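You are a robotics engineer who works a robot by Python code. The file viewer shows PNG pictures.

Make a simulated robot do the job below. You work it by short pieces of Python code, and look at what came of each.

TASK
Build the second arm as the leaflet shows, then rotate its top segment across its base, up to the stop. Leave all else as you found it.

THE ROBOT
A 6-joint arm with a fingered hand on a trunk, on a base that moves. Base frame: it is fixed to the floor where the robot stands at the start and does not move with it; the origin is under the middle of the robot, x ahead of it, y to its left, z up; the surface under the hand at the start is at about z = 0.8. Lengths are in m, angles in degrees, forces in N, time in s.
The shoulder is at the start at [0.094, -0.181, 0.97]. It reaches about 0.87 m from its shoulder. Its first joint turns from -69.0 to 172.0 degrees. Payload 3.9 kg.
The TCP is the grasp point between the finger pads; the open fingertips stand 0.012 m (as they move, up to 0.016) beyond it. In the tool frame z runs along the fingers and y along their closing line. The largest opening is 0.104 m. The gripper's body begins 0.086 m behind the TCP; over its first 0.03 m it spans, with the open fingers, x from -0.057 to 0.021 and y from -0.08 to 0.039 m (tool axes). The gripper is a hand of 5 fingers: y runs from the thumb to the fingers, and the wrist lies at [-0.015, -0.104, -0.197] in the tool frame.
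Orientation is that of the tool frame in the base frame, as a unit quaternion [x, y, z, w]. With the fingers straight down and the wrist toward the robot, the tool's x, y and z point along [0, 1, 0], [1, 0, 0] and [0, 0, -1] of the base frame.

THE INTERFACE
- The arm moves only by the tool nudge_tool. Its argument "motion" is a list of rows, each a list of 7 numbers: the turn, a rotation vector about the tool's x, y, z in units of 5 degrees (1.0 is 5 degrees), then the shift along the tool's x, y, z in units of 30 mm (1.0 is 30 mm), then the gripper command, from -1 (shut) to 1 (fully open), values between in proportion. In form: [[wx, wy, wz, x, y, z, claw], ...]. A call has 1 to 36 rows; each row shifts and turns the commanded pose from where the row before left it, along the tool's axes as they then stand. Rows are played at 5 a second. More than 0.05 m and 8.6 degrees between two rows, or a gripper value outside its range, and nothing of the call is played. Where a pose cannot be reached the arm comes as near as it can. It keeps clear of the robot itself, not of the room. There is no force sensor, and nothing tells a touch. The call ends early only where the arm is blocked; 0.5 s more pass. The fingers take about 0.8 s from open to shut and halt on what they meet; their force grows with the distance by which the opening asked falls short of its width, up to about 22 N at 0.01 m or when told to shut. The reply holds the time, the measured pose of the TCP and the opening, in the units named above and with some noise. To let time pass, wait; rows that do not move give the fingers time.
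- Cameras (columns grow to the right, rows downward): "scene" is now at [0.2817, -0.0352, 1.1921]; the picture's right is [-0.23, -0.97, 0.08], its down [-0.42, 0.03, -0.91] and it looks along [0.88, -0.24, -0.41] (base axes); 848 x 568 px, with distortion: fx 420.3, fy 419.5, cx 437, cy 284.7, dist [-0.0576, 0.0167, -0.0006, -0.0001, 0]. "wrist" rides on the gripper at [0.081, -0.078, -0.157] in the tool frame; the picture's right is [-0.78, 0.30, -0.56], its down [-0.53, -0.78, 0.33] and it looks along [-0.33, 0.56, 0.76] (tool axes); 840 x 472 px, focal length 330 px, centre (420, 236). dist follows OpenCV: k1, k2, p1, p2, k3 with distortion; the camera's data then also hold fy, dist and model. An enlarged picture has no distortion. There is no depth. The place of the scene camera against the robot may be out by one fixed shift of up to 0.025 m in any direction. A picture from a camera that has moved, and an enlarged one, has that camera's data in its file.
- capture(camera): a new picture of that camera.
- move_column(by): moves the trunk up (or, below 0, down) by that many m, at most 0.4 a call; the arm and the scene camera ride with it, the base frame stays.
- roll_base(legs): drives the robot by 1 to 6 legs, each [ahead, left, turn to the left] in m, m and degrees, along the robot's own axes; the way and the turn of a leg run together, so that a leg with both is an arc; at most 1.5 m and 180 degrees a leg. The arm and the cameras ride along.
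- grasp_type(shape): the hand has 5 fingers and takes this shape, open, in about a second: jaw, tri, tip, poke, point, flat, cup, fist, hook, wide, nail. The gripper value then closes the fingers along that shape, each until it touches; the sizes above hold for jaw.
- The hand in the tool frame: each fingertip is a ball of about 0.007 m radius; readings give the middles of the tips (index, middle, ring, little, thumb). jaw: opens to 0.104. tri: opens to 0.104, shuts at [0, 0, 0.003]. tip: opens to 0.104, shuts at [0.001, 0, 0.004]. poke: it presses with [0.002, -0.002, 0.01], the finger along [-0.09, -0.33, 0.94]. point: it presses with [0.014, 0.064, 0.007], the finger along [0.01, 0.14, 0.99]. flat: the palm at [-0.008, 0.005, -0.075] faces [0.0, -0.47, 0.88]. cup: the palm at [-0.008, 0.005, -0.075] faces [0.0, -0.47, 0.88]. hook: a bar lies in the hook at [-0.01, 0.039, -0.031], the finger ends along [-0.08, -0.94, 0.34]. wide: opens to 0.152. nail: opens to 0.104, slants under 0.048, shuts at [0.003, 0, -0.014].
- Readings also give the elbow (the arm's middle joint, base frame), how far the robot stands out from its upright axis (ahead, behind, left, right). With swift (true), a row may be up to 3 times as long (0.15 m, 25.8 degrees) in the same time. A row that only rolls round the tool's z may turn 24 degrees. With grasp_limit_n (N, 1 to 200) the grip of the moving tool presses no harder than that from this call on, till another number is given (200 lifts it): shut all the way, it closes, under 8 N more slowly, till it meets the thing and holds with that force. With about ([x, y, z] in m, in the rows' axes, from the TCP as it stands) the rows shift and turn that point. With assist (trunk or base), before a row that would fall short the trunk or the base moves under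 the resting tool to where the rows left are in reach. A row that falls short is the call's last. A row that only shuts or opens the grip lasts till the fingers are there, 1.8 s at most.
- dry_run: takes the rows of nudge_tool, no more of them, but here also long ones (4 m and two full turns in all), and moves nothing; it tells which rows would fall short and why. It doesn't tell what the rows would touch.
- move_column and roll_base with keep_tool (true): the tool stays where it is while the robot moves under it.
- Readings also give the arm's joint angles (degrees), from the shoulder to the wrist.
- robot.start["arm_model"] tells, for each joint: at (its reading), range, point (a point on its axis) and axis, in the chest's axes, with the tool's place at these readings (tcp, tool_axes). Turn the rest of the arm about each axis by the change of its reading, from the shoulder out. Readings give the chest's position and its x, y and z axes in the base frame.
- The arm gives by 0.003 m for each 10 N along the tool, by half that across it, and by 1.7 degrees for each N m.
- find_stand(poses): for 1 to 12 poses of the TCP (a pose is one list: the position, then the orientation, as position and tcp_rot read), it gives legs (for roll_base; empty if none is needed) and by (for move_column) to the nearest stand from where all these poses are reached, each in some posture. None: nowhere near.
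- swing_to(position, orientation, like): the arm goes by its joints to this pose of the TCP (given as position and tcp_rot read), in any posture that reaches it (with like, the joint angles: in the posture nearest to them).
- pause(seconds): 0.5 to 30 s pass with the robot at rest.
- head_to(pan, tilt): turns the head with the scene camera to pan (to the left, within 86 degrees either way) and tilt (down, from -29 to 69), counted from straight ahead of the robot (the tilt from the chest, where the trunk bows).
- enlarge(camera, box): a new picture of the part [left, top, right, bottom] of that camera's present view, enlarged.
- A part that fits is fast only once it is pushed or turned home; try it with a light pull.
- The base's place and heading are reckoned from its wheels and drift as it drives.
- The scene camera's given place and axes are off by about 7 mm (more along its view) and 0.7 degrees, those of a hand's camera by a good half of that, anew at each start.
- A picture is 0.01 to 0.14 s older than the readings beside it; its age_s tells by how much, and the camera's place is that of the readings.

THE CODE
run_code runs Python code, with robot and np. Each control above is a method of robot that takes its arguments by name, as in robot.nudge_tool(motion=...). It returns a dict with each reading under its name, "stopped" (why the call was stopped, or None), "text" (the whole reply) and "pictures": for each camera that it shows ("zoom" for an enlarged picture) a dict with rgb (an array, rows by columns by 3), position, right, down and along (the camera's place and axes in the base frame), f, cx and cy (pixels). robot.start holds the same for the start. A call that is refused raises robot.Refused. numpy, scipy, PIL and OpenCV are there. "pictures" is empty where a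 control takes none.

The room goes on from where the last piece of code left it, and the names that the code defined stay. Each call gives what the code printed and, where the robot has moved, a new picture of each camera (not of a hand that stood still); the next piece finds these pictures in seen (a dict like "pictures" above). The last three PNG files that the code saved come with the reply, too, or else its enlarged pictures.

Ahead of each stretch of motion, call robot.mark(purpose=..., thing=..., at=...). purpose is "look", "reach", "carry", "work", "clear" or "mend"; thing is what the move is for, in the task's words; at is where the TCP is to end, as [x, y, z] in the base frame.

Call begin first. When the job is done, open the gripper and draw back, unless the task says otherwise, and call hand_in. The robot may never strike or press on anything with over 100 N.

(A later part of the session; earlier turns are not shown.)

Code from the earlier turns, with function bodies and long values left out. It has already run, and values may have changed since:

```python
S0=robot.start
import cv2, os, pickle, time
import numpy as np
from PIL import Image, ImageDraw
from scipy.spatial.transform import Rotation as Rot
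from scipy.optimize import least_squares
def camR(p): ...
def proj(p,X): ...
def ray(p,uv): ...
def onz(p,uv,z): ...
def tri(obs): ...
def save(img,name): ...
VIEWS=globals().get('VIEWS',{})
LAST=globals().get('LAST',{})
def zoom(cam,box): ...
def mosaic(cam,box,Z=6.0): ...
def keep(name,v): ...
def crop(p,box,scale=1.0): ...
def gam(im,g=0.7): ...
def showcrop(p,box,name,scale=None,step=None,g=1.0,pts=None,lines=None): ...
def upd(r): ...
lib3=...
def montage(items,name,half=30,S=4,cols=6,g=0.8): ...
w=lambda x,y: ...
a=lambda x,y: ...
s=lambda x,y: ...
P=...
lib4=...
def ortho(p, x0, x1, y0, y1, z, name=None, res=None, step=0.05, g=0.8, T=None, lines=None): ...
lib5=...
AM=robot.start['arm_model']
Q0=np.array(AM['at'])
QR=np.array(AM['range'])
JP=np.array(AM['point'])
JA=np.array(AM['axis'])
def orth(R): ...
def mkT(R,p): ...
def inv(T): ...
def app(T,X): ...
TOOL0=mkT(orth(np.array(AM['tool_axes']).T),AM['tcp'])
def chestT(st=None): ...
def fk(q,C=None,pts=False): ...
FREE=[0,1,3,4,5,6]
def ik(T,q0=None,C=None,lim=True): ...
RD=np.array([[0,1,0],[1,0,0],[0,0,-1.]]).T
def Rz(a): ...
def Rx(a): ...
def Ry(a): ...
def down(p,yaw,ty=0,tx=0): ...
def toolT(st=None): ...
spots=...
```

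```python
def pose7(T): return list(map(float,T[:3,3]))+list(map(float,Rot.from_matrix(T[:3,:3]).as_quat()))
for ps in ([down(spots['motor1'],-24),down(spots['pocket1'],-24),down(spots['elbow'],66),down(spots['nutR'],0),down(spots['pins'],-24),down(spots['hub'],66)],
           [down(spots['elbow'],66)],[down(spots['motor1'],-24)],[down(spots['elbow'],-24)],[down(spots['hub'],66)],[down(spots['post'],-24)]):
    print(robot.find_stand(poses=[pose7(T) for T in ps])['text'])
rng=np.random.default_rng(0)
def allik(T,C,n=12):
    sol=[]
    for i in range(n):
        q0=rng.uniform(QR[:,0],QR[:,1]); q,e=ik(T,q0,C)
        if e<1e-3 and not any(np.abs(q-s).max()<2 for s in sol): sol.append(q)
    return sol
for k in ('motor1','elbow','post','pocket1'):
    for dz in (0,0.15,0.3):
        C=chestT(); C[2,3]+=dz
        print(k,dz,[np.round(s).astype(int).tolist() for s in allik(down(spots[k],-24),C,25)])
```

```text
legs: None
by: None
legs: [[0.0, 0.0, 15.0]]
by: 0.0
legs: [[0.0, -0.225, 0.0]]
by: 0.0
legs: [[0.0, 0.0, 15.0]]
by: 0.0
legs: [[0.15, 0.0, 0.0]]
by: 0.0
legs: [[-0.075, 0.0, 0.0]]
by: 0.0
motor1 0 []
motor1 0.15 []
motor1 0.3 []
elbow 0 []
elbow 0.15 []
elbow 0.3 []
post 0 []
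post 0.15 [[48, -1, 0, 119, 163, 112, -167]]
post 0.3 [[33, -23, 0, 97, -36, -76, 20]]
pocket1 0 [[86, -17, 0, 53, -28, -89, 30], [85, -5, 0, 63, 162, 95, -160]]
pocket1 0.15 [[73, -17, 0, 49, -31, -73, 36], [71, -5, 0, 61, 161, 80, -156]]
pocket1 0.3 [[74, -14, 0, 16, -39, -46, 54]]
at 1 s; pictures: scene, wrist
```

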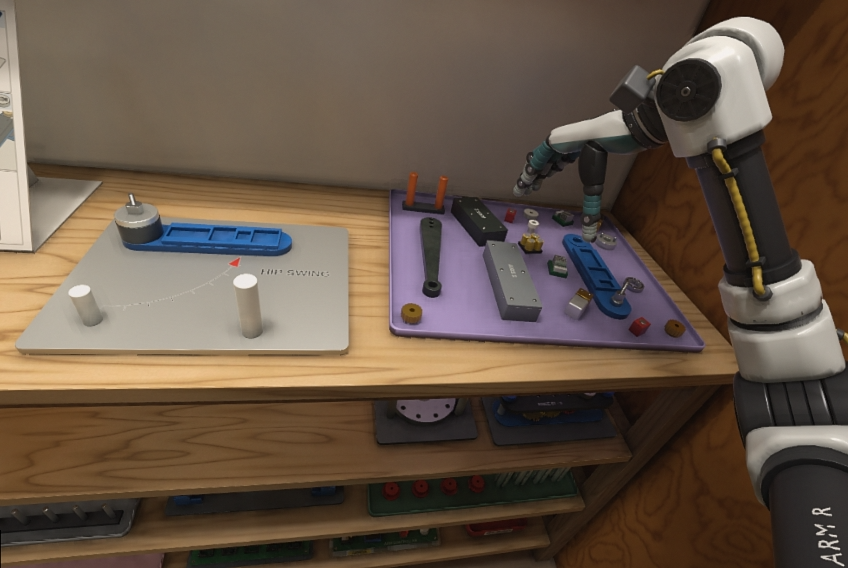

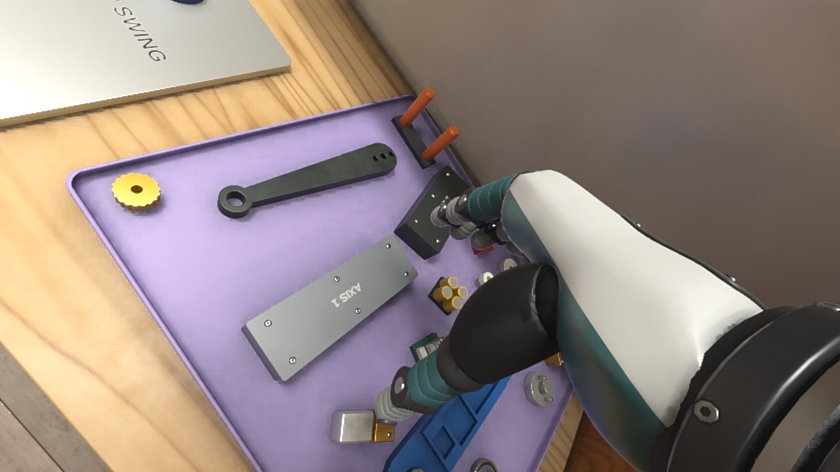

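```python
lib6=r'''
PAR=globals().get('PAR',{})
for c in ('w','s'):
    for k in ('tx','ty','tz','rx','ry','rz'): PAR.setdefault(c+'.'+k,0.0)
for k in ('tx','ty','tz'): PAR.setdefault('sh.'+k,0.0)
def rv(v): return cv2.Rodrigues(np.radians(np.asarray(v,float)))[0]
# all parameters in mm and degrees
def cview(name,P=None):
    P=PAR if P is None else P
    v=VIEWS[name]; c=v['cam'][0]
    if '_R' not in v: v['_R']=camR(v)
    R=v['_R']; g=lambda k:P.get(k,0.0)
    p=np.asarray(v['position'])+R@np.array([g(c+'.tx'),g(c+'.ty'),g(c+'.tz')])*1e-3
    R=R@rv([g(c+'.rx'),g(c+'.ry'),g(c+'.rz')])
    if c=='s': p=p+Rz(v['state']['robot x, y, heading'][2])@np.array([g('sh.tx'),g('sh.ty'),g('sh.tz')])*1e-3
    if name+'.tx' in P:
        p=p+np.array([g(name+'.tx'),g(name+'.ty'),g(name+'.tz')])*1e-3
        R=R@rv([g(name+'.rx'),g(name+'.ry'),g(name+'.rz')])
    st=v.get('stand')
    if st:
        Q=rv([g(st+'.rx'),g(st+'.ry'),g(st+'.rz')]); c0=np.array([0.6,-0.3,0.8])
        p=Q@(p-c0)+c0+np.array([g(st+'.tx'),g(st+'.ty'),g(st+'.tz')])*1e-3; R=Q@R
    q={k:v[k] for k in v if k in('rgb','f','cx','cy','fy','dist','cam','state')}
    q.update(position=p,right=R[:,0],down=R[:,1],along=R[:,2],R=R)
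    return q
def camR(p):
    if 'R' in p: return p['R']
    R=np.stack([p['right'],p['down'],p['along']],1).astype(float)
    u,s,vt=np.linalg.svd(R); return u@vt
MODELS=globals().get('MODELS',{})   # type -> function(P) -> prims (mm)
OBJS=globals().get('OBJS',{})       # name -> type
def objT(o,P=None):
    P=PAR if P is None else P
    g=lambda k:P.get(o+'.'+k,0.0)
    z=g('z')+(P[OBJZ[o]] if o in OBJZ else 0)
    T=mkT(rv([g('rx'),g('ry'),0])@rv([0,0,g('yaw')]),np.array([g('x'),g('y'),z])*1e-3)
    if o in PARENT: T=objT(PARENT[o],P)@T
    return T
OBJZ=globals().get('OBJZ',{}); PARENT=globals().get('PARENT',{})
def Box(cx,cy,z0,z1,lx,ly,**k): return dict(t='box',c=(cx,cy),z=(z0,z1),l=(lx,ly),**k)
def Cyl(cx,cy,z0,z1,d,**k): return dict(t='cyl',c=(cx,cy),z=(z0,z1),r=d/2,**k)
def Rect(cx,cy,z,lx,ly,**k): return dict(t='rect',c=(cx,cy),z=z,l=(lx,ly),**k)
def Circ(cx,cy,z,d,**k): return dict(t='circ',c=(cx,cy),z=z,r=d/2,**k)
def Seg(a,b,**k): return dict(t='seg',a=a,b=b,**k)
def Sph(c,d,**k): return dict(t='sph',c=c,r=d/2,**k)
def prim_curves(pr,cam):
    # cam: camera position in object frame (mm); returns list of (kind,data)
    t=pr['t']; out=[]
    if t in('box','rect'):
        cx,cy=pr['c']; a,b=pr['l'][0]/2,pr['l'][1]/2
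        C=[(cx-a,cy-b),(cx+a,cy-b),(cx+a,cy+b),(cx-a,cy+b)]
        zt=pr['z'][1] if t=='box' else pr['z']
        for i in range(4): out.append(('s',np.array([[*C[i],zt],[*C[(i+1)%4],zt]])))
        if t=='box':
            z0=pr['z'][0]
            if pr.get('vert',True):
                for i in range(4): out.append(('s',np.array([[*C[i],z0],[*C[i],zt]])))
            if pr.get('bot',True):
                for i in range(4): out.append(('s',np.array([[*C[i],z0],[*C[(i+1)%4],z0]])))
    elif t=='seg': out.append(('s',np.array([pr['a'],pr['b']],float)))
    elif t=='circ': out.append(('c',(np.array([*pr['c'],pr['z']]),pr['r'],None,pr.get('arc',(0,360)))))
    elif t=='cyl':
        c=np.array(pr['c'],float); r=pr['r']; z0,z1=pr['z']; arc=pr.get('arc',(0,360))
        if pr.get('top',True): out.append(('c',(np.array([*c,z1]),r,None,arc)))
        if pr.get('bot',True): out.append(('c',(np.array([*c,z0]),r,None,arc)))
        if pr.get('vert',True):
            d=cam[:2]-c; L=max(np.linalg.norm(d),r*1.001); a0=np.arctan2(d[1],d[0]); da=np.arccos(r/L)
            for a in (a0+da,a0-da):
                q=c+r*np.array([np.cos(a),np.sin(a)]); out.append(('s',np.array([[*q,z0],[*q,z1]])))
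    elif t=='sph':
        c=np.array(pr['c'],float); r=pr['r']; d=cam-c; L=np.linalg.norm(d); n=d/L
        e1=np.cross(n,[0.3,0.1,1.]); e1/=np.linalg.norm(e1)
        out.append(('c',(c+n*r*r/L,r*np.sqrt(1-r*r/L/L),(e1,np.cross(n,e1)),(0,360))))
    return out
def curve_len(c):
    if c[0]=='s': return np.linalg.norm(c[1][1]-c[1][0])
    return c[1][1]*np.radians(c[1][3][1]-c[1][3][0])
def curve_pts(c,t):
    if c[0]=='s': return c[1][0]+t[:,None]*(c[1][1]-c[1][0])
    ce,r,ax,arc=c[1]; a=np.radians(arc[0]+t*(arc[1]-arc[0]))
    e1,e2=ax if ax is not None else (np.array([1.,0,0]),np.array([0,1.,0]))
    return ce+r*(np.cos(a)[:,None]*e1+np.sin(a)[:,None]*e2)
def hits(prims,X,cam,eps=0.2):
    D=cam-X; hit=np.zeros(len(X),bool)
    with np.errstate(divide='ignore',invalid='ignore'):
      for pr in prims:
        if not pr.get('solid',True): continue
        if pr['t']=='box':
            lo=np.array([pr['c'][0]-pr['l'][0]/2,pr['c'][1]-pr['l'][1]/2,pr['z'][0]])+eps; hi=np.array([pr['c'][0]+pr['l'][0]/2,pr['c'][1]+pr['l'][1]/2,pr['z'][1]])-eps
            a=(lo-X)/D; b=(hi-X)/D; t0=np.minimum(a,b).max(1); t1=np.maximum(a,b).min(1)
            hit|=(t1>np.maximum(t0,0))&(t0<1)
        elif pr['t']=='cyl':
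            o=X[:,:2]-pr['c']; d=D[:,:2]; A=(d*d).sum(1); B=(o*d).sum(1); C=(o*o).sum(1)-(pr['r']-eps)**2
            di=B*B-A*C; s=np.sqrt(np.maximum(di,0)); a=(pr['z'][0]+eps-X[:,2])/D[:,2]; b=(pr['z'][1]-eps-X[:,2])/D[:,2]
            t0=np.maximum((-B-s)/A,np.minimum(a,b)); t1=np.minimum((-B+s)/A,np.maximum(a,b))
            hit|=(di>0)&(t1>np.maximum(t0,0))&(t0<1)
        elif pr['t']=='sph':
            o=X-pr['c']; A=(D*D).sum(1); B=(o*D).sum(1); C=(o*o).sum(1)-(pr['r']-eps)**2
            hit|=(B*B-A*C>0)&(B<0)
    return hit
def obj_curves(o,cam_w,P):
    T=objT(o,P); cam=app(inv(T),cam_w)*1e3; prims=MODELS[OBJS[o]](P); cs=[]
    for pr in prims:
        if pr.get('edges',True): cs+=prim_curves(pr,cam)
    return T,cam,prims,cs
MASKS=globals().get('MASKS',{})   # view -> list of polygons (pixels) to ignore
def samples(vn,o,P=None,ds=0.8,occ=(),trim=0.6,nmax=60):
    P=PAR if P is None else P
    v=cview(vn,P); T,cam,prims,cs=obj_curves(o,v['position'],P); out=[]
    H,W=v['rgb'].shape[:2]
    oc=[(objT(b,P),MODELS[OBJS[b]](P)) for b in occ if b!=o]
    for i,c in enumerate(cs):
        L=curve_len(c); n=int(min(max(3,L/ds),nmax))
        t=(np.arange(n)+0.5)/n
        if c[0]=='s' and L>3*trim: t=trim/L+t*(1-2*trim/L)
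        X=curve_pts(c,t); ok=~hits(prims,X,cam); Xw=app(T,X*1e-3)
        for Tb,pb in oc:
            Ti=inv(Tb); ok&=~hits(pb,app(Ti,Xw)*1e3,app(Ti,v['position'])*1e3)
        ok&=((Xw-v['position'])@v['along'])>0.02
        uv=proj(v,Xw); ok&=(uv[:,0]>5)&(uv[:,0]<W-5)&(uv[:,1]>5)&(uv[:,1]<H-5)
        for poly in MASKS.get(vn,[]):
            pl=np.float32(poly); ok&=np.array([cv2.pointPolygonTest(pl,(float(a),float(b)),False)<0 for a,b in uv])
        if ok.any():
            t=t[ok]; uv=uv[ok]; tg=proj(v,app(T,curve_pts(c,t+1e-4)*1e-3))-uv; tg/=np.linalg.norm(tg,axis=1,keepdims=True)+1e-12
            mmpp=((Xw[ok]-v['position'])@v['along'])/v['f']*1e3
            out.append(dict(i=i,t=t,uv=uv,tg=tg,mmpp=mmpp))
    return out
def labimg(vn):
    v=VIEWS[vn]
    if '_lab' not in v:
        for k in [k for k in VIEWS if '_lab' in VIEWS[k]][:-10]: del VIEWS[k]['_lab']
        im=gam(v['rgb'],0.75); lab=cv2.cvtColor(im,cv2.COLOR_RGB2LAB).astype(np.float32); v['_lab']=lab
    return v['_lab']
def find_edges(vn,o,rng_mm,P=None,thr=1.5,**kw):
    lab=labimg(vn); out=[]
    for s in samples(vn,o,P,**kw):
        nr=np.stack([-s['tg'][:,1],s['tg'][:,0]],1); R=max(rng_mm/np.median(s['mmpp']),2.0)
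        k=np.arange(-int(R)-3,int(R)+3.01,0.5); pr=0
        for a in (-2,-1,0,1,2):
            Q=s['uv'][:,None]+nr[:,None]*k[None,:,None]+a*s['tg'][:,None]-0.5
            pr=pr+cv2.remap(lab,Q[...,0].astype(np.float32),Q[...,1].astype(np.float32),cv2.INTER_LINEAR)/5
        blk=(pr[...,0]<1).any(1)
        pr=cv2.GaussianBlur(pr,(9,1),sigmaX=1.6,sigmaY=1e-3)
        g=np.linalg.norm(pr[:,2:]-pr[:,:-2],axis=2); kk=k[1:-1]
        lm=np.zeros_like(g,bool); lm[:,1:-1]=(g[:,1:-1]>=g[:,:-2])&(g[:,1:-1]>=g[:,2:]); lm&=np.abs(kk)<=R
        sc=np.sqrt(g)*np.exp(-0.5*(kk/R)**2*1.5)*lm; j=sc.argmax(1); n=np.arange(len(j)); j=np.clip(j,1,len(kk)-2)
        g0,g1,g2=g[n,j-1],g[n,j],g[n,j+1]; off=kk[j]+0.5*np.clip(0.5*(g0-g2)/np.minimum(g0-2*g1+g2,-1e-6),-1,1)
        ok=(g1>thr)&(sc[n,j]>0)&~blk
        if ok.any(): out.append(dict(i=s['i'],t=s['t'][ok],n=nr[ok],e=(s['uv']+nr*off[:,None])[ok],w=np.minimum(g1[ok]/6,1),mmpp=s['mmpp'][ok]))
    return out
def edge_res(vn,o,E,P,v=None):
    v=v or cview(vn,P); T,cam,prims,cs=obj_curves(o,v['position'],P)
    X=np.vstack([curve_pts(cs[e['i']],e['t']) for e in E]); uv=proj(v,app(T,X*1e-3))
    cat=lambda k:np.concatenate([e[k] for e in E])
    return ((uv-cat('e'))*cat('n')).sum(1)*cat('mmpp'),cat('w')
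def solve(blocks,free,prior=None,iters=6,P=None):
    # blocks: list of (fn(P)->(res_mm,w), sigma, robust scale); prior: name->(mean,sigma)
    P=PAR if P is None else P; prior=prior or {}; idx={k:i for i,k in enumerate(free)}
    for k in free: P.setdefault(k,0.0)
    class Tr(dict):
        def get(s,k,d=None): s.used.add(k); return dict.get(s,k,d)
        def __getitem__(s,k): s.used.add(k); return dict.__getitem__(s,k)
    deps=[]
    for b in blocks:
        t=Tr(P); t.used=set(); b[0](t); deps.append([k for k in free if k in t.used])
    for it in range(iters):
        H=np.zeros((len(free),len(free))); gr=np.zeros(len(free))
        for (fn,sig,c),dp in zip(blocks,deps):
            if not dp: continue
            r,w=fn(P); J=np.zeros((len(r),len(dp)))
            for j,k in enumerate(dp):
                P[k]+=1e-3; J[:,j]=(fn(P)[0]-r)/1e-3; P[k]-=1e-3
            w=w/(1+(r/c)**2)/sig**2; ii=[idx[k] for k in dp]
            H[np.ix_(ii,ii)]+=J.T@(J*w[:,None]); gr[ii]+=J.T@(w*r)
        for k,i in idx.items():
            m,s=prior.get(k,(P[k],30.0)); H[i,i]+=1/s**2; gr[i]+=(P[k]-m)/s**2
        d=-np.linalg.solve(H,gr)
        for k,i in idx.items(): P[k]+=d[i]
        if np.abs(d).max()<0.003: break
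    return dict(zip(free,np.sqrt(np.diag(np.linalg.inv(H)))))
EDG=globals().get('EDG',{})
def eblock(vn,o,E,c,sig=0.5):
    return (lambda P:edge_res(vn,o,E,P),sig,c)
def fit(pairs,free,rngs=(2.5,1.5,0.8,0.5),prior=None,occ=(),extra=(),verbose=True,**kw):
    prior=dict(prior or {})
    for k in free: PAR.setdefault(k,0.0)
    for rg in rngs:
        blocks=list(extra)
        for vn,o in pairs:
            E=find_edges(vn,o,rg,occ=occ,**kw)
            if E: EDG[(vn,o)]=E; blocks.append(eblock(vn,o,E,max(rg/3,0.12)))
            else: EDG.pop((vn,o),None)
        sd=solve(blocks,free,prior)
    if verbose:
        print(' '.join('%s=%.2f(%.2f)'%(k,PAR[k],sd[k]) for k in free))
        print('  res:',' '.join('%s/%s n%d m%.2f'%(vn,o,len(r),np.median(np.abs(r))) for vn,o in pairs if (vn,o) in EDG for r in [edge_res(vn,o,EDG[(vn,o)],PAR)[0]]))
    return sd
def pblock(obs,sig=0.3,c=3):
    # obs: list of (view,uv,obj,fn(P)->local mm or tuple)
    def fn(P):
        r=[]
        for vn,uv,o,X in obs:
            v=cview(vn,P); Xl=np.array(X(P) if callable(X) else X,float)*1e-3; Xw=app(objT(o,P),Xl) if o else Xl
            r.append((proj(v,Xw)-uv)*((Xw-v['position'])@v['along'])/v['f']*1e3)
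        r=np.concatenate(r); return r,np.ones(len(r))
    return (fn,sig,c)
def overlay(vn,objs,size=520,margin=6,g=0.8,occ=(),box=None,grid=True,P=None,draw=True):
    v=cview(vn,P); SS=[s for o in objs for s in samples(vn,o,P,ds=0.35,occ=occ,trim=0,nmax=300)]
    if box is None:
        if not SS: return np.zeros((size,size,3),np.uint8)
        U=np.vstack([s['uv'] for s in SS]); m=margin/np.median(SS[0]['mmpp']); lo=U.min(0)-m; hi=U.max(0)+m; box=[*lo,*hi]
    sc=size/max(box[2]-box[0],box[3]-box[1])
    a=showcrop(v,box,None,scale=sc,g=g,step=None if grid else 0)
    if draw:
        for s in SS:
            for uv in ((s['uv']-box[:2])*sc)[::max(1,int(round(4/(sc*0.35/np.median(s['mmpp'])))))]:
                x,y=int(uv[0]),int(uv[1])
                if 0<=x<a.shape[1] and 0<=y<a.shape[0]: a[y,x]=(0,255,0); cv2.circle(a,(int((uv[0]-.5)*16),int((uv[1]-.5)*16)),10,(0,255,0),-1,cv2.LINE_AA,4)
    cv2.putText(a,vn,(4,a.shape[0]-6),0,0.5,(255,255,0),1)
    return a
def sheet(ims,name,cols=3):
    rows=[]
    for i in range(0,len(ims),cols):
        r=ims[i:i+cols]; h=max(a.shape[0] for a in r); rows.append(np.hstack([np.pad(a,((0,h-a.shape[0]),(0,3),(0,0))) for a in r]))
    w=max(a.shape[1] for a in rows); save(np.vstack([np.pad(a,((0,3),(0,w-a.shape[1]),(0,0))) for a in rows]),name)
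def setobj(o,typ,x,y,z,yaw,zref=None,parent=None):
    OBJS[o]=typ; PAR.update({o+'.x':x,o+'.y':y,o+'.z':z,o+'.yaw':yaw,o+'.rx':0.0,o+'.ry':0.0})
    OBJZ.pop(o,None); PARENT.pop(o,None)
    if zref: OBJZ[o]=zref
    if parent: PARENT[o]=parent
def K(o,ks): return [o+'.'+k for k in ks.split()]
def dump(): pickle.dump((PAR,OBJS,OBJZ,PARENT,MASKS),open('state.pkl','wb'))
'''
open('lib6.py','w').write(lib6); exec(lib6)
v=VIEWS['s0']
showcrop(v,[600,200,1520,680],'a.png',g=0.8,scale=1.5,step=50)
showcrop(v,[50,600,1900,1450],'b.png',g=0.8,scale=0.75,step=100)
showcrop(VIEWS['s1'],[0,500,2250,1650],'c.png',g=0.8,scale=0.62,step=100)
```

```text
at 1 s; pictures: a.png, b.png, c.png
```

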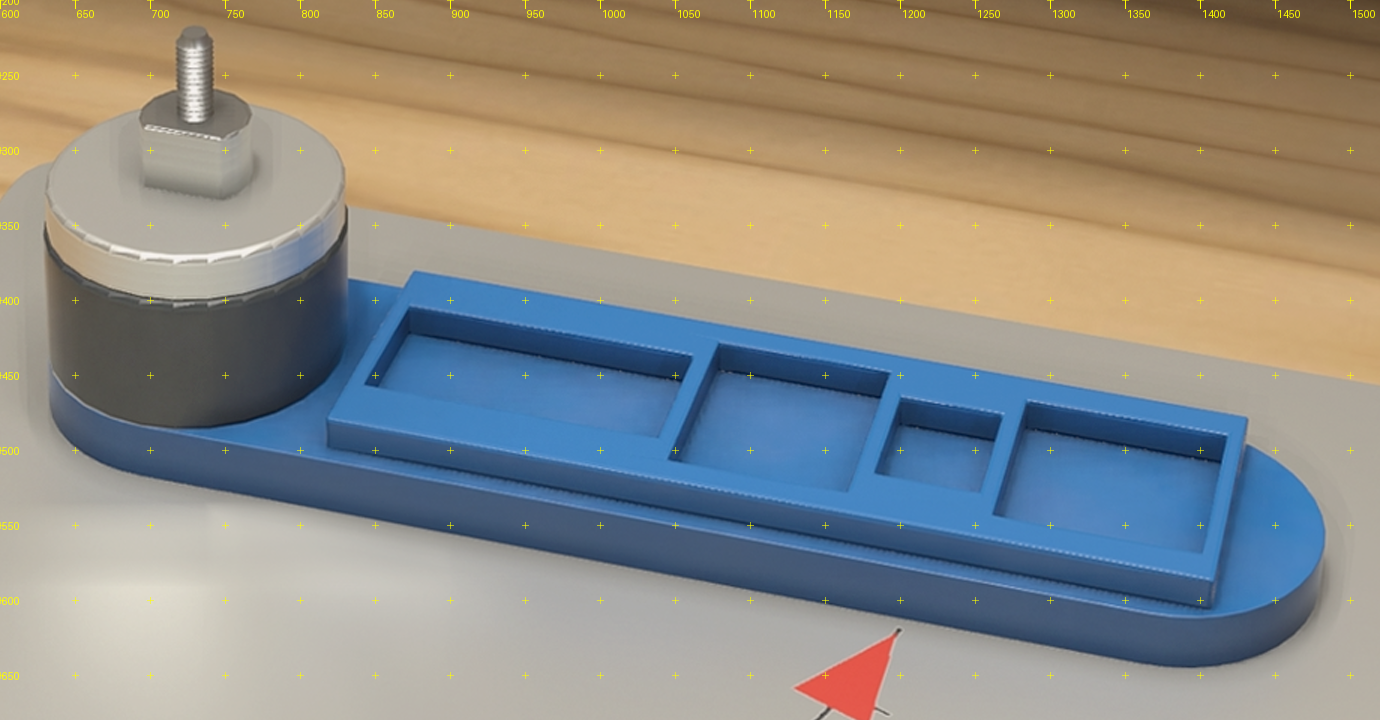

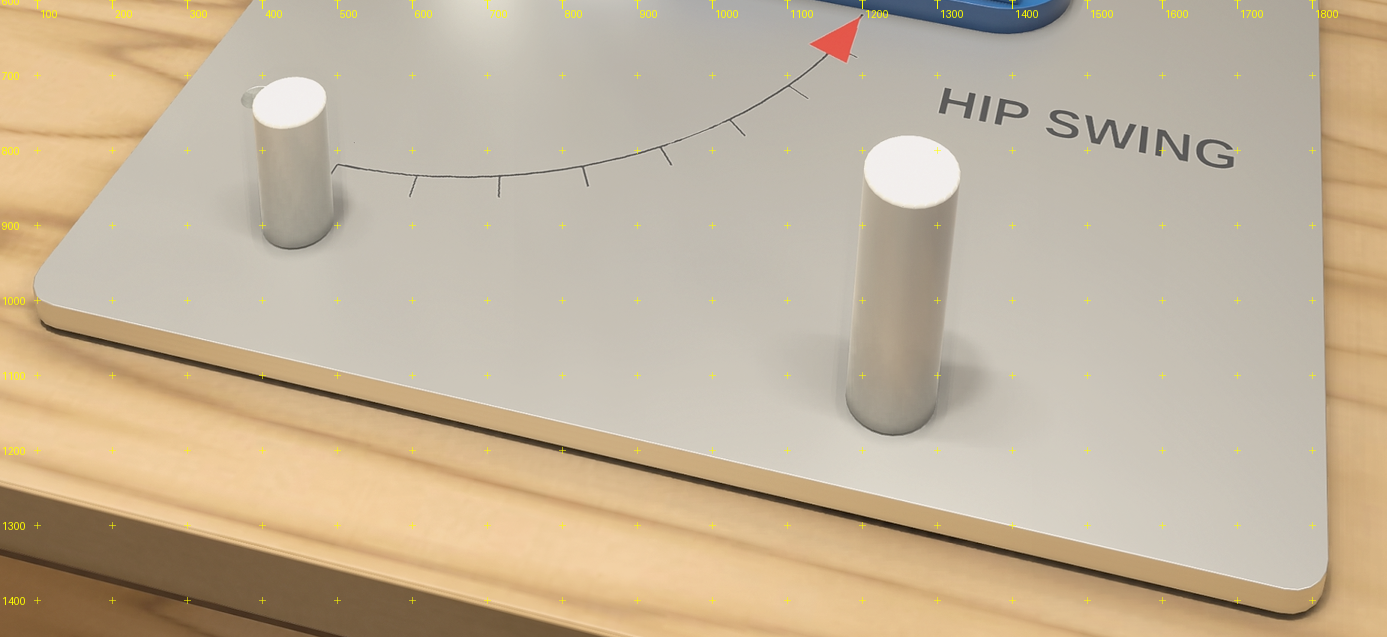

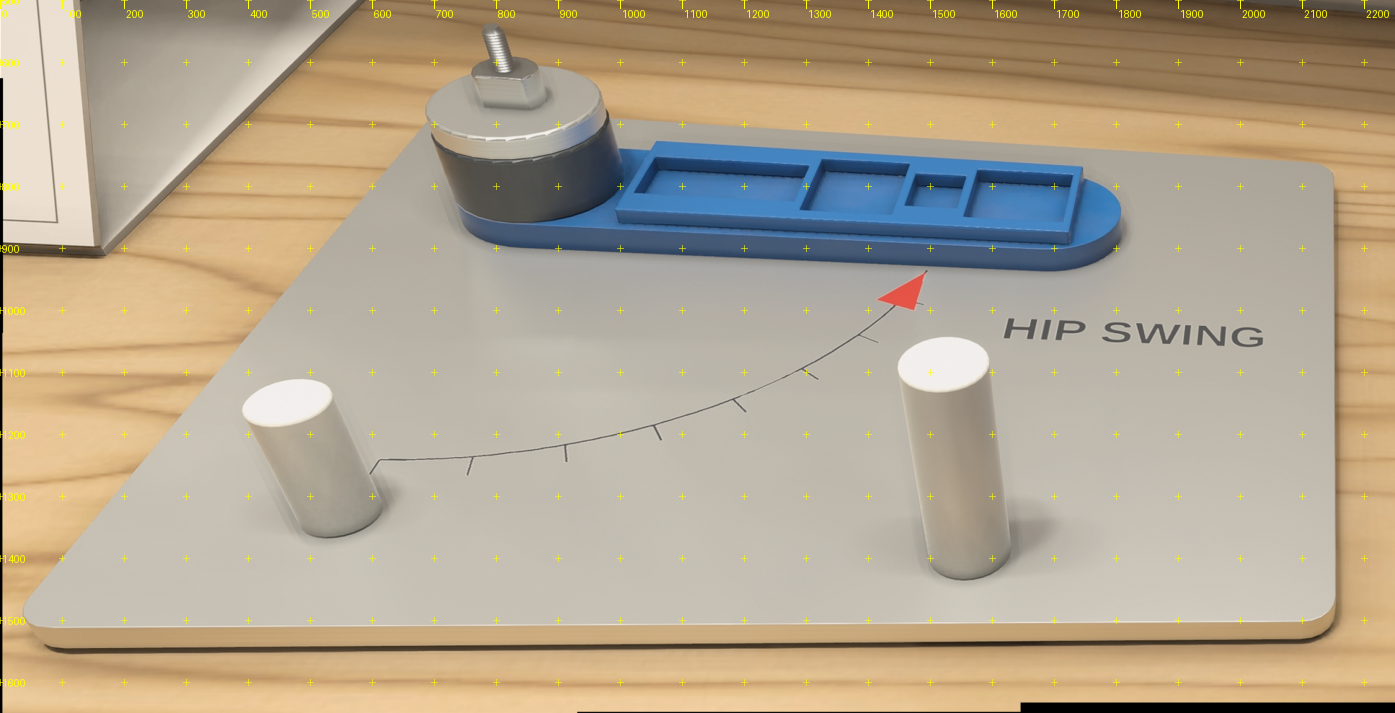

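```python
A0=lambda x,y:np.array([x,y])/1.5+[600,200]
B0=lambda x,y:np.array([x,y])/0.75+[50,600]
C1=lambda x,y:np.array([x,y])/0.62+[0,500]
obs=[]; free=[]
def addpt(k,ob,z=None):
    X,_=tri([(cview(n),u) for n,u in ob])
    for c,x in zip('xyz',X): PAR['p'+k+'.'+c]=x*1e3
    zk=z or 'p'+k+'.z'
    PAR.setdefault(zk,X[2]*1e3)
    for f in ('p'+k+'.x','p'+k+'.y',zk):
        if f not in free: free.append(f)
    for n,u in ob: obs.append((n,np.array(u,float),None,lambda P,k=k,zk=zk:(P['p'+k+'.x'],P['p'+k+'.y'],P[zk])))
corr={'g1':[(-1,0.5),(0.7,-0.5),(0.7,0)],'g2':[(1.3,0.5),(1,0.5),(0,2.5)],'g3':[(1.5,1.5),(2,1),(2.3,0.5)],'g4':[(1.7,1),(0,0.7),(0,0)],'g5':[(0,-0.7),(0.3,0.3),(0.3,-0.7)],'g6':[(1,-2),(1,1),(1.3,1)],
'k1':[(2,0.3),(0.7,-1),(15,4)],'k2':[(6,-1),(1.5,-1.7),(0,-2)],'k3':[(1,-0.7),(-1,0.3),(-0.5,-0.3)],'k5':[(2.5,0),(0.3,0.7),(4,1.5)],'nut':[(1.5,0),(0.7,-0.7),(0,-1.7)],'h2':[(1,0.7),(0,-0.7),(3,3)]}
for k in P: addpt(k,[(n,P[k][i]+corr[k][i]) for i,n in enumerate(('w0','s1','s0'))],z={'g':'zg','k':'zk'}.get(k[0]))
for k,a_,c_ in (('f1',(414,271),(655,141)),('f2',(1248,418),(1083,167)),('f3',(1215,581),(1069,232)),('f4',(327,419),(616,210))):
    addpt(k,[('s0',A0(*a_)),('s1',C1(*c_))],z='zf')
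addpt('sp',[('s0',B0(289.5,102.5)),('s1',C1(287,402))]); addpt('tp',[('s0',B0(912,171.5)),('s1',C1(943,364))])
for k,b_,c_ in (('t0',(338,165),(379,460)),('t2',(499,176),(565,445)),('t4',(660,147),(733,399)),('t6',(789,86),(858,335))):
    addpt(k,[('s0',B0(*b_)),('s1',C1(*c_))],z='zp')
CAMP={**{'w.'+k:(0,3) for k in('tx','ty','tz')},**{'w.'+k:(0,0.35) for k in('rx','ry','rz')},**{'s.'+k:(0,6) for k in('tx','ty')},'s.tz':(0,10),**{'s.'+k:(0,0.6) for k in('rx','ry','rz')},**{'sh.'+k:(0,12) for k in('tx','ty','tz')}}
blk=pblock(obs)
sd=solve([blk],free+list(CAMP),CAMP,iters=15)
print({k:(round(PAR[k],2),round(sd[k],2)) for k in list(CAMP)+['zg','zk','zf','zp','psp.z','ptp.z','pnut.z','ph2.z']})
r=blk[0](PAR)[0]; print(np.round(r,2), r.std())
```

```text
{'w.tx': (np.float64(-0.02), np.float64(2.75)), 'w.ty': (np.float64(-0.68), np.float64(2.72)), 'w.tz': (np.float64(0.14), np.float64(2.76)), 'w.rx': (np.float64(-0.11), np.float64(0.25)), 'w.ry': (np.float64(-0.11), np.float64(0.25)), 'w.rz': (np.float64(0.47), np.float64(0.2)), 's.tx': (np.float64(-1.83), np.float64(3.55)), 's.ty': (np.float64(-1.23), np.float64(4.16)), 's.tz': (np.float64(-9.12), np.float64(2.08)), 's.rx': (np.float64(0.95), np.float64(0.18)), 's.ry': (np.float64(-0.52), np.float64(0.22)), 's.rz': (np.float64(0.53), np.float64(0.06)), 'sh.tx': (np.float64(-9.52), np.float64(5.68)), 'sh.ty': (np.float64(-5.26), np.float64(6.85)), 'sh.tz': (np.float64(-1.72), np.float64(5.8)), 'zg': (np.float64(833.39), np.float64(4.83)), 'zk': (np.float64(833.5), np.float64(4.85)), 'zf': (np.float64(826.3), np.float64(5.29)), 'zp': (np.float64(811.91), np.float64(5.61)), 'psp.z': (np.float64(853.02), np.float64(5.59)), 'ptp.z': (np.float64(883.38), np.float64(4.87)), 'pnut.z': (np.float64(819.17), np.float64(4.92)), 'ph2.z':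 (np.float64(818.89), np.float64(5.01))}
[ 0.02 -0.06 -0.03  0.01  0.04  0.05  0.03 -0.04 -0.    0.02  0.    0.04 -0.03  0.05 -0.06 -0.07  0.04 -0.01 -0.01  0.06 -0.04  0.    0.01 -0.05
 -0.01  0.06 -0.08  0.03  0.04 -0.07 -0.02  0.12 -0.11 -0.08  0.02 -0.01  0.11  0.08  0.04 -0.04 -0.17  0.16 -0.04  0.05 -0.03  0.04  0.03 -0.11
 -0.03 -0.25  0.19  0.04  0.03  0.02 -0.04  0.06  0.08 -0.06 -0.09 -0.01  0.03 -0.13  0.03  0.04  0.04  0.06 -0.01  0.    0.04  0.02 -0.03 -0.03
 -0.23 -0.07  0.2   0.06  0.07  0.02 -0.07 -0.02 -0.03 -0.03  0.03  0.03  0.18  0.09 -0.16 -0.08  0.04 -0.04 -0.02  0.05 -0.    0.    0.   -0.
 -0.12 -0.04  0.11  0.03  0.13  0.05 -0.12 -0.04  0.08 -0.01 -0.07  0.02 -0.1   0.02  0.09 -0.03] 0.07473022945988947
at 1 s; pictures: none, as the robot has not moved
```

```python
lib7=r'''
FIXT=globals().get('FIXT',{})
def objT(o,P=None):
    P=PAR if P is None else P
    if o in FIXT: return FIXT[o]
    g=lambda k:P.get(o+'.'+k,0.0)
    z=g('z')+(P[OBJZ[o]] if o in OBJZ else 0)
    T=mkT(rv([g('rx'),g('ry'),0])@rv([0,0,g('yaw')]),np.array([g('x'),g('y'),z])*1e-3)
    if o in PARENT: T=objT(PARENT[o],P)@T
    return T
def handobj(vn):
    st=VIEWS[vn]['state']; o='H'+vn; FIXT[o]=toolT(st); tips=np.array(st['fingertips'])*1e3
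    MODELS[o]=lambda P,tips=tips:[Sph(t,P['tipd']) for t in tips]; OBJS[o]=o
    return o
PAR.setdefault('tipd',14.0)
'''
open('lib7.py','w').write(lib7); exec(lib7)
ims=[]
for vn in ('w0','s1','s0'):
    o=handobj(vn); v=cview(vn); tips=app(FIXT[o],np.array(v['state']['fingertips']))
    for idx in ([0,1,2,3],[4]):
        uv=proj(v,tips[idx]); m=130 if vn=='w0' else 70
        ims.append(overlay(vn,[o],box=[*(uv.min(0)-m),*(uv.max(0)+m)],size=500))
sheet([ims[i] for i in (0,2,4,1,3,5)],'m.png')
```

```text
at 1 s; pictures: m.png
```

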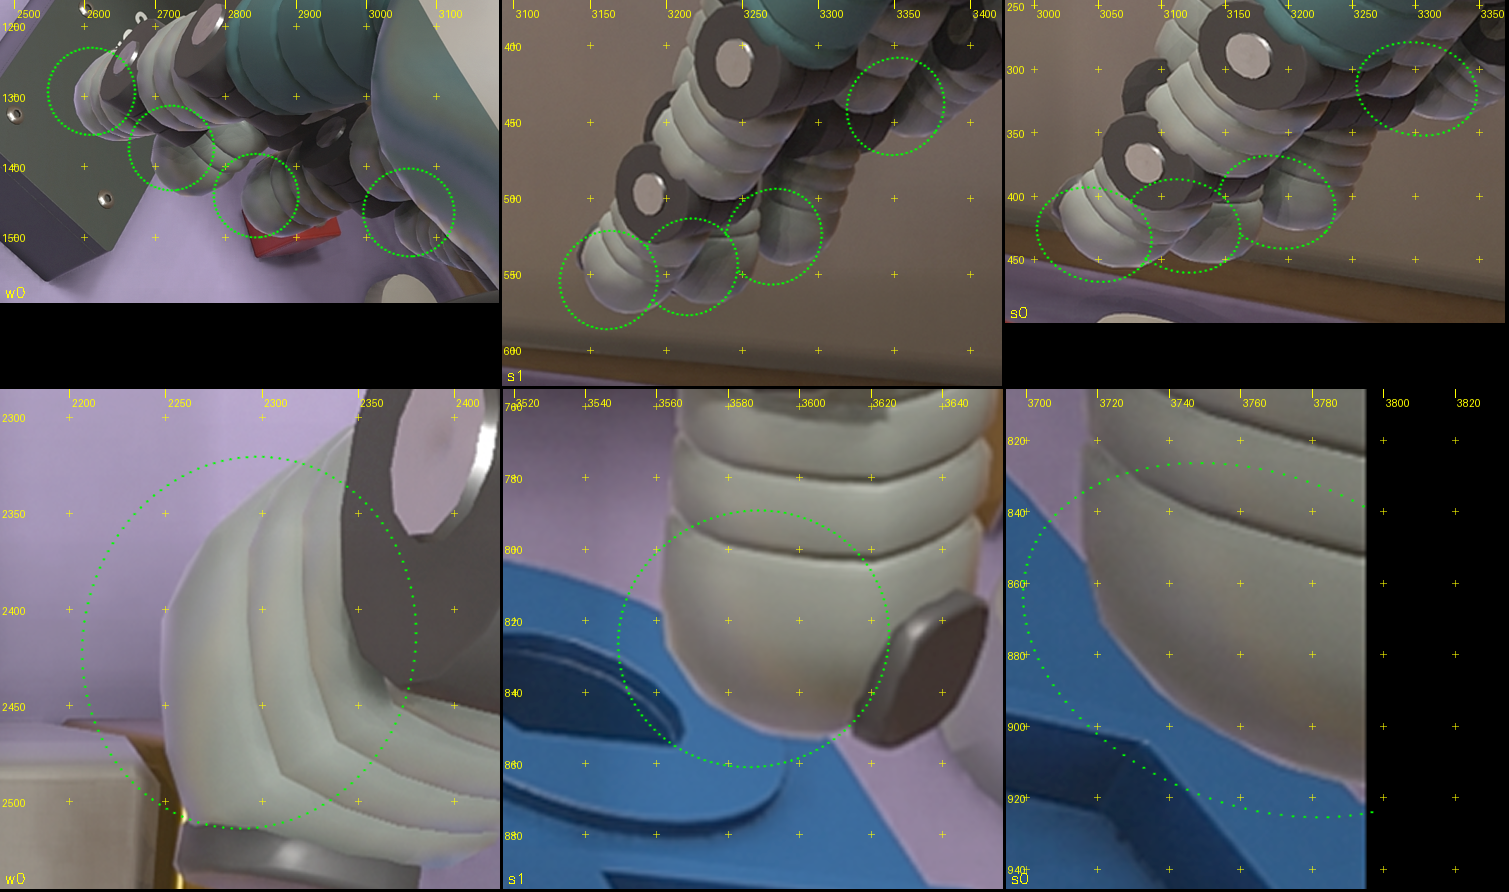

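```python
tobs=[]
for vn,L in (('w0',{0:(2645,1302),1:(2752,1381),2:(2883,1442),4:(2343,2428)}),('s1',{0:(3177,545),1:(3229,538),2:(3287,515),4:(3602,813)}),('s0',{0:(3066,418),1:(3135,413),2:(3208,392)})):
    for i,uv in L.items(): tobs.append((vn,np.array(uv,float),'H'+vn,tuple(np.array(VIEWS[vn]['state']['fingertips'][i])*1e3)))
tblk=pblock(tobs,sig=0.7)
sd=solve([blk,tblk],free+list(CAMP),CAMP,iters=15)
print({k:(round(float(PAR[k]),2),round(float(sd[k]),2)) for k in list(CAMP)+['zg','zk','zf','zp','psp.z','ptp.z','pnut.z','ph2.z']})
print(blk[0](PAR)[0].std(), np.round(tblk[0](PAR)[0],2))
pt=lambda k:np.array([PAR['p'+k+'.x'],PAR['p'+k+'.y']])
d=pt('f3')-pt('f4')+pt('f2')-pt('f1'); yaw=np.degrees(np.arctan2(d[1],d[0])); print('yaw',yaw)
v=cview('s0'); zf=PAR['zf']*1e-3; zp=PAR['zp']*1e-3
Tb=mkT(Rz(yaw),[*pt('sp')*1e-3,zp]); Ti=inv(Tb)
for nm,L in (('frame',[(414,271),(1248,418),(1215,581),(327,419)]),('p1',[(409,308),(693,355),(659,436),(364,384)]),('p2',[(718,343),(890,372),(848,491),(668,459)]),('p3',[(900,398),(1003,415),(982,491),(875,472)]),('p4',[(1027,401),(1228,436),(1202,552),(993,515)])):
    X=app(Ti,onz(v,np.array([A0(*u) for u in L]),zf))*1e3; print(nm,np.round(X[:,:2],1).tolist())
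print('tall',app(Ti,[*pt('tp')*1e-3,0.88])*1e3)
print('hole',app(Ti,onz(v,B0(259,97),zp))*1e3)
for z in (0.848,0.85,0.852): print('hub',app(Ti,onz(v,A0(196,183),z))*1e3)
print('plate',app(Ti,onz(v,np.array([B0(200,339),B0(1200,568),B0(1326,400),B0(140,148),A0(1300,372)]),zp))*1e3)
for k in ('g1','g2','g3','g4','g5','g6','k1','k2','k3','k5'): print(k,pt(k))
```

```text
{'w.tx': (-3.42, 0.95), 'w.ty': (-1.31, 0.96), 'w.tz': (0.5, 1.05), 'w.rx': (-0.03, 0.21), 'w.ry': (-0.25, 0.23), 'w.rz': (0.6, 0.15), 's.tx': (-2.04, 3.52), 's.ty': (-0.42, 4.12), 's.tz': (-8.95, 1.32), 's.rx': (0.89, 0.16), 's.ry': (-0.45, 0.19), 's.rz': (0.56, 0.05), 'sh.tx': (-8.85, 2.71), 'sh.ty': (-0.91, 4.46), 'sh.tz': (-2.32, 4.91), 'zg': (831.31, 0.99), 'zk': (831.48, 1.12), 'zf': (824.61, 2.93), 'zp': (810.35, 3.35), 'psp.z': (851.53, 3.84), 'ptp.z': (881.78, 2.91), 'pnut.z': (817.13, 1.28), 'ph2.z': (816.81, 1.29)}
0.07476219538202643 [-0.08 -0.19  0.62 -0.07 -0.64  0.68 -0.04  0.05 -0.08 -0.34  0.08 -0.68 -0.61  0.06  0.07 -0.01 -0.1   0.32 -0.04 -0.03  0.16  0.41]
yaw -114.81710096108034
frame [[29.2, 173.6], [171.6, 173.5], [171.8, 130.7], [29.2, 130.6]]
p1 [[31.9, 163.2], [80.5, 164.1], [80.9, 141.4], [31.7, 141.0]]
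p2 [[83.6, 168.5], [112.8, 168.9], [112.9, 136.2], [83.8, 136.1]]
p3 [[115.8, 162.4], [132.8, 162.7], [133.2, 142.3], [116.0, 142.2]]
p4 [[135.9, 167.6], [169.1, 167.7], [168.9, 137.1], [136.0, 136.8]]
tall [160.3407 -13.0638  69.6467]
hole [-32.9849  40.8292   0.    ]
hub [ -1.8805 154.4401  37.6467]
hub [ -0.7252 151.5671  39.6467]
hub [  0.4301 148.6941  41.6467]
plate [[ -5.9436 -39.1319   0.    ]
 [235.7731 -39.1276   0.    ]
 [264.2211  14.2153   0.    ]
 [-53.8743  14.2044   0.    ]
 [177.7278 209.2093   0.    ]]
g1 [ 487.2113 -436.0015]
g2 [ 471.5494 -464.0292]
g3 [ 541.3686 -466.2634]
g4 [ 525.6483 -494.3261]
g5 [ 595.513  -496.5074]
g6 [ 579.869  -524.5689]
k1 [ 640.1711 -514.4598]
k2 [ 634.1898 -545.9123]
k3 [ 683.3861 -522.0949]
k5 [ 726.65   -530.4818]
at 1 s; pictures: none, as the robot has not moved
```

```python
v=cview('s1')
b=lambda x,y:np.array([x,y])/1.1+[2900,400]
c=lambda x,y:np.array([x,y])/1.1+[3300,800]
def vert(v,X,uv):
    # height at which the vertical through X is seen at uv
    f=lambda z:proj(v,[X[0],X[1],z[0]])-uv
    return least_squares(f,[X[2]]).x[0]
X=onz(v,a(464,525),0.8307); print('floor',vert(v,X,a(447,573)))
X=onz(v,a(573,534),0.8307); print('floor',vert(v,X,a(553,579)))
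zt=0.803
def boxinfo(nm,bot,top,others):
    X=onz(v,bot,zt); z=vert(v,X,top); Q=onz(v,np.array(others),z)*1e3
    print(nm,'h',round((z-zt)*1e3,1),np.round(Q[:,:2],1).tolist(),'len',np.round(np.linalg.norm(np.diff(Q,axis=0),axis=1),1),'ang',np.round(np.degrees(np.arctan2(np.diff(Q[:,1]),np.diff(Q[:,0]))),1))
boxinfo('red1',b(261,373),b(280,313),[b(240,272),b(291,285),b(280,313),b(227,301)])
boxinfo('red2',c(664,689),c(703,623),[c(697,556),c(756,603),c(703,623),c(643,576)])
boxinfo('drvfar',b(602,393),b(608,369),[b(533,318),b(608,369),b(675,358)])
boxinfo('drvnear',b(624,737),b(633,713),[b(506,616),b(517,690),b(633,713)])
boxinfo('caps',b(459,571),b(464,554),[b(303,492),b(355,557),b(464,554)])
boxinfo('grey',a(447,573),a(464,525),[a(403,328),a(464,525),a(573,534),a(495,337)])
boxinfo('black',a(380,347),a(389,304),[a(299,199),a(389,304),a(467,296),a(372,195)])
for nm,ob in (('motor2 screw',[('s1',c(342,404)),('w0',w(691,772))]),('hubpin1',[('s1',b(867,438)),('w0',w(965,671))]),('hubpin2',[('s1',b(955,466)),('w0',w(976,709))]),
  ('cap',[('s1',b(363,452)),('w0',w(803,501))]),('cap',[('s1',b(391,487)),('w0',w(793,518))]),('cap',[('s1',b(448,485)),('w0',w(810,537))]),('cap',[('s1',b(417,450)),('w0',w(820,520))]),
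  ('pin1',[('s1',a(177,123)),('w0',w(763,164))]),('pin2',[('s1',a(270,135)),('w0',w(806,233))]),('armring',[('s1',a(235,465)),('w0',w(416,352))]),('bush',[('s1',b(407,366)),('w0',w(868,497))]),('bearing',[('s1',c(646,327)),('w0',w(861,835))])):
    print(nm,*tri([(cview(n),u) for n,u in ob]))
showcrop(VIEWS['w0'],[1950,1950,3500,2831],'a.png',g=0.7)
showcrop(VIEWS['s0'],[3000,450,3800,1150],'b.png',g=0.7)
```

```text
floor 0.8030230015851335
floor 0.8040978497744237
red1 h 18.9 [[691.2, -620.1], [680.9, -630.3], [669.8, -615.7], [679.7, -604.7]] len [14.5 18.3 14.8] ang [-135.5  127.3   48. ]
red2 h 18.6 [[385.9, -603.8], [371.0, -603.1], [372.6, -585.6], [387.4, -585.7]] len [14.9 17.6 14.8] ang [177.5  84.8  -0.5]
drvfar h 7.5 [[657.5, -711.7], [628.3, -712.3], [626.0, -739.3]] len [29.2 27.1] ang [-178.9  -95.1]
drvnear h 7.0 [[550.9, -587.1], [527.7, -566.3], [509.8, -588.1]] len [31.2 28.2] ang [ 138.2 -129.3]
caps h 5.1 [[613.8, -577.4], [586.3, -569.7], [576.8, -599.8]] len [28.5 31.5] ang [ 164.3 -107.5]
grey h 27.7 [[609.9, -496.1], [481.8, -423.0], [457.8, -464.9], [586.4, -539.2]] len [147.5  48.3 148.5] ang [ 150.3 -119.8  -30. ]
black h 26.4 [[740.5, -525.8], [631.9, -505.3], [623.8, -553.8], [732.1, -574.1]] len [110.5  49.2 110.1] ang [169.3 -99.4 -10.6]
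motor2 screw [ 0.4513 -0.562   0.8252] [0.0001 0.0001]
hubpin1 [ 0.5612 -0.7367  0.8239] [0.0003 0.0003]
hubpin2 [ 0.5418 -0.7499  0.8242] [0.0007 0.0007]
cap [ 0.6027 -0.5801  0.8267] [0.0002 0.0002]
cap [ 0.5897 -0.5775  0.8254] [0.0005 0.0005]
cap [ 0.5841 -0.5918  0.8264] [0.0006 0.0006]
cap [ 0.5979 -0.595   0.827 ] [0.0001 0.0001]
pin1 [ 0.7755 -0.4579  0.8672] [0.0001 0.0001]
pin2 [ 0.7497 -0.5029  0.8672] [0.0002 0.0002]
armring [ 0.5648 -0.3652  0.817 ] [0.0001 0.0001]
bush [ 0.6353 -0.6307  0.8228] [0. 0.]
bearing [ 0.4521 -0.689   0.8065] [0.0035 0.0035]
at 1 s; pictures: a.png, b.png
```

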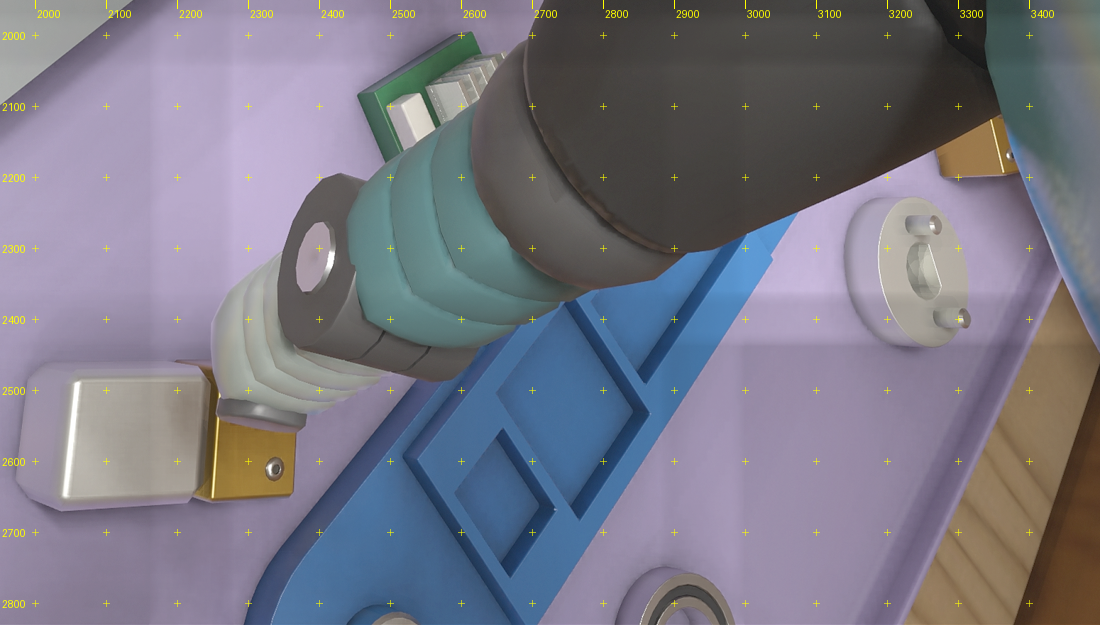

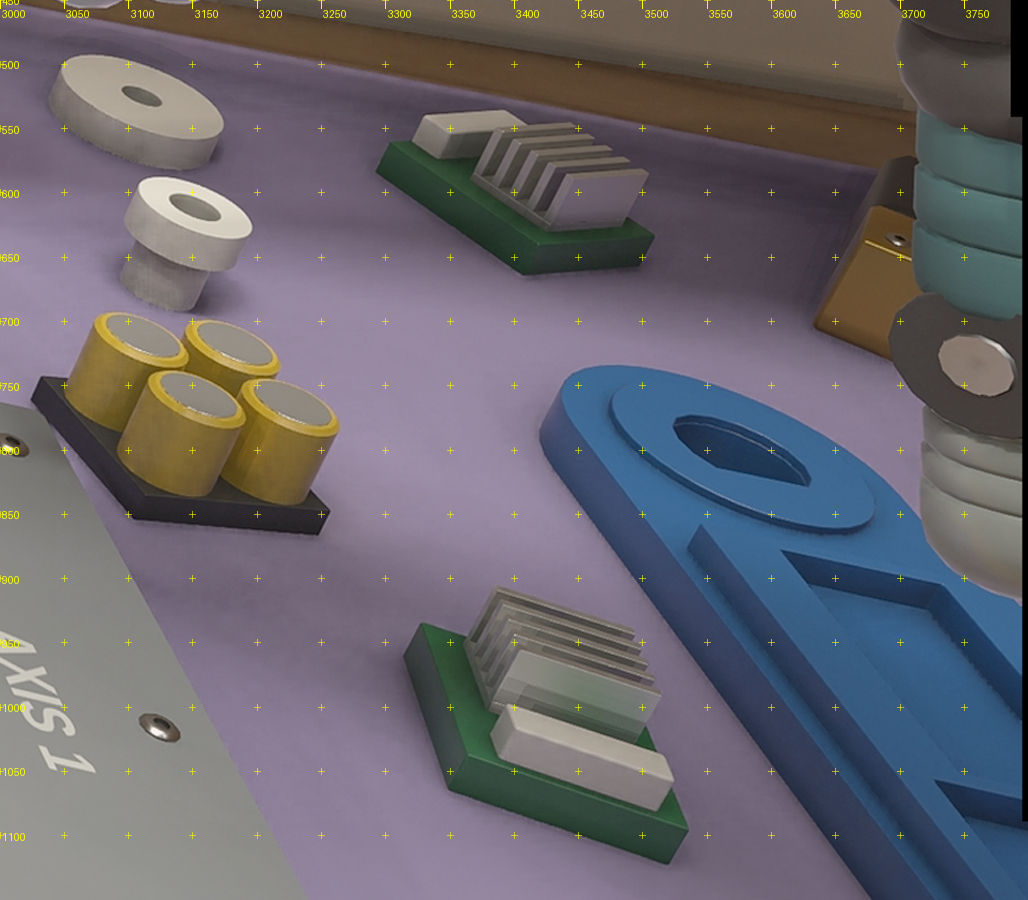

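```python
def keepraw(name,p,cam):
    v=dict(p); v['cam']=cam; v['state']=dict(LAST); VIEWS[name]=v; return v
keepraw('r1',seen['scene'],'scene')
v=dict(S0['pictures']['scene']); v['cam']='scene'; v['state']=VIEWS['s0']['state']; VIEWS['r0']=v
v1=cview('s1'); v0=cview('s0'); r0=cview('r0'); r1=cview('r1')
print('front edge',onz(v0,np.array([B0(0,484),B0(640,636)]),0.8),onz(r1,np.array([[100,385],[700,376]]),0.8))
print('back wall',onz(v1,np.array([b(100,203),b(905,272)]),0.8),onz(v0,np.array([s(340,38),s(560,72)]),0.8))
print('side edge',onz(v1,np.array([c(617,0),c(1100,520)]),0.8))
print('motor1',onz(v0,np.array([[815,327],[890,358]])/1.2857+[3000,450],0.803),onz(cview('w0'),np.array([3278,2199]),0.803))
print('motor1 top',onz(v0,np.array([[873,206],[912,209],[898,240]])/1.2857+[3000,450],0.825),onz(v1,np.array([b(846,358),b(852,303),b(878,313)]),0.825))
z=zoom('scene',[560,0,848,193]); z['cam']='scene'; z['state']=dict(LAST); VIEWS['sw']=z
showcrop(z,[0,0,848,572],'a.png',g=0.7,scale=1.2)
showcrop(VIEWS['r0'],[0,0,848,200],'b.png',g=0.6,scale=1.5)
showcrop(VIEWS['s1'],[3400,450,4400,1200],'c.png',g=0.6)
```

```text
front edge [[ 0.6017  0.0679  0.8   ]
 [ 0.5389 -0.0709  0.8   ]] [[ 0.5777  0.0061  0.8   ]
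 [ 0.2845 -0.6109  0.8   ]]
back wall [[ 0.7674 -0.6394  0.8   ]
 [ 0.6507 -0.8917  0.8   ]] [[ 0.9689 -0.2112  0.8   ]
 [ 0.8677 -0.4314  0.8   ]]
side edge [[ 0.5611 -0.8482  0.8   ]
 [ 0.3575 -0.7533  0.8   ]]
motor1 [[ 0.605  -0.7563  0.803 ]
 [ 0.5955 -0.7616  0.803 ]] [ 0.5867 -0.7648  0.803 ]
motor1 top [[ 0.612  -0.768   0.825 ]
 [ 0.61   -0.7752  0.825 ]
 [ 0.603  -0.7612  0.825 ]] [[ 0.5924 -0.7675  0.825 ]
 [ 0.6144 -0.7988  0.825 ]
 [ 0.6074 -0.8024  0.825 ]]
at 1 s; pictures: a.png, b.png, c.png
```

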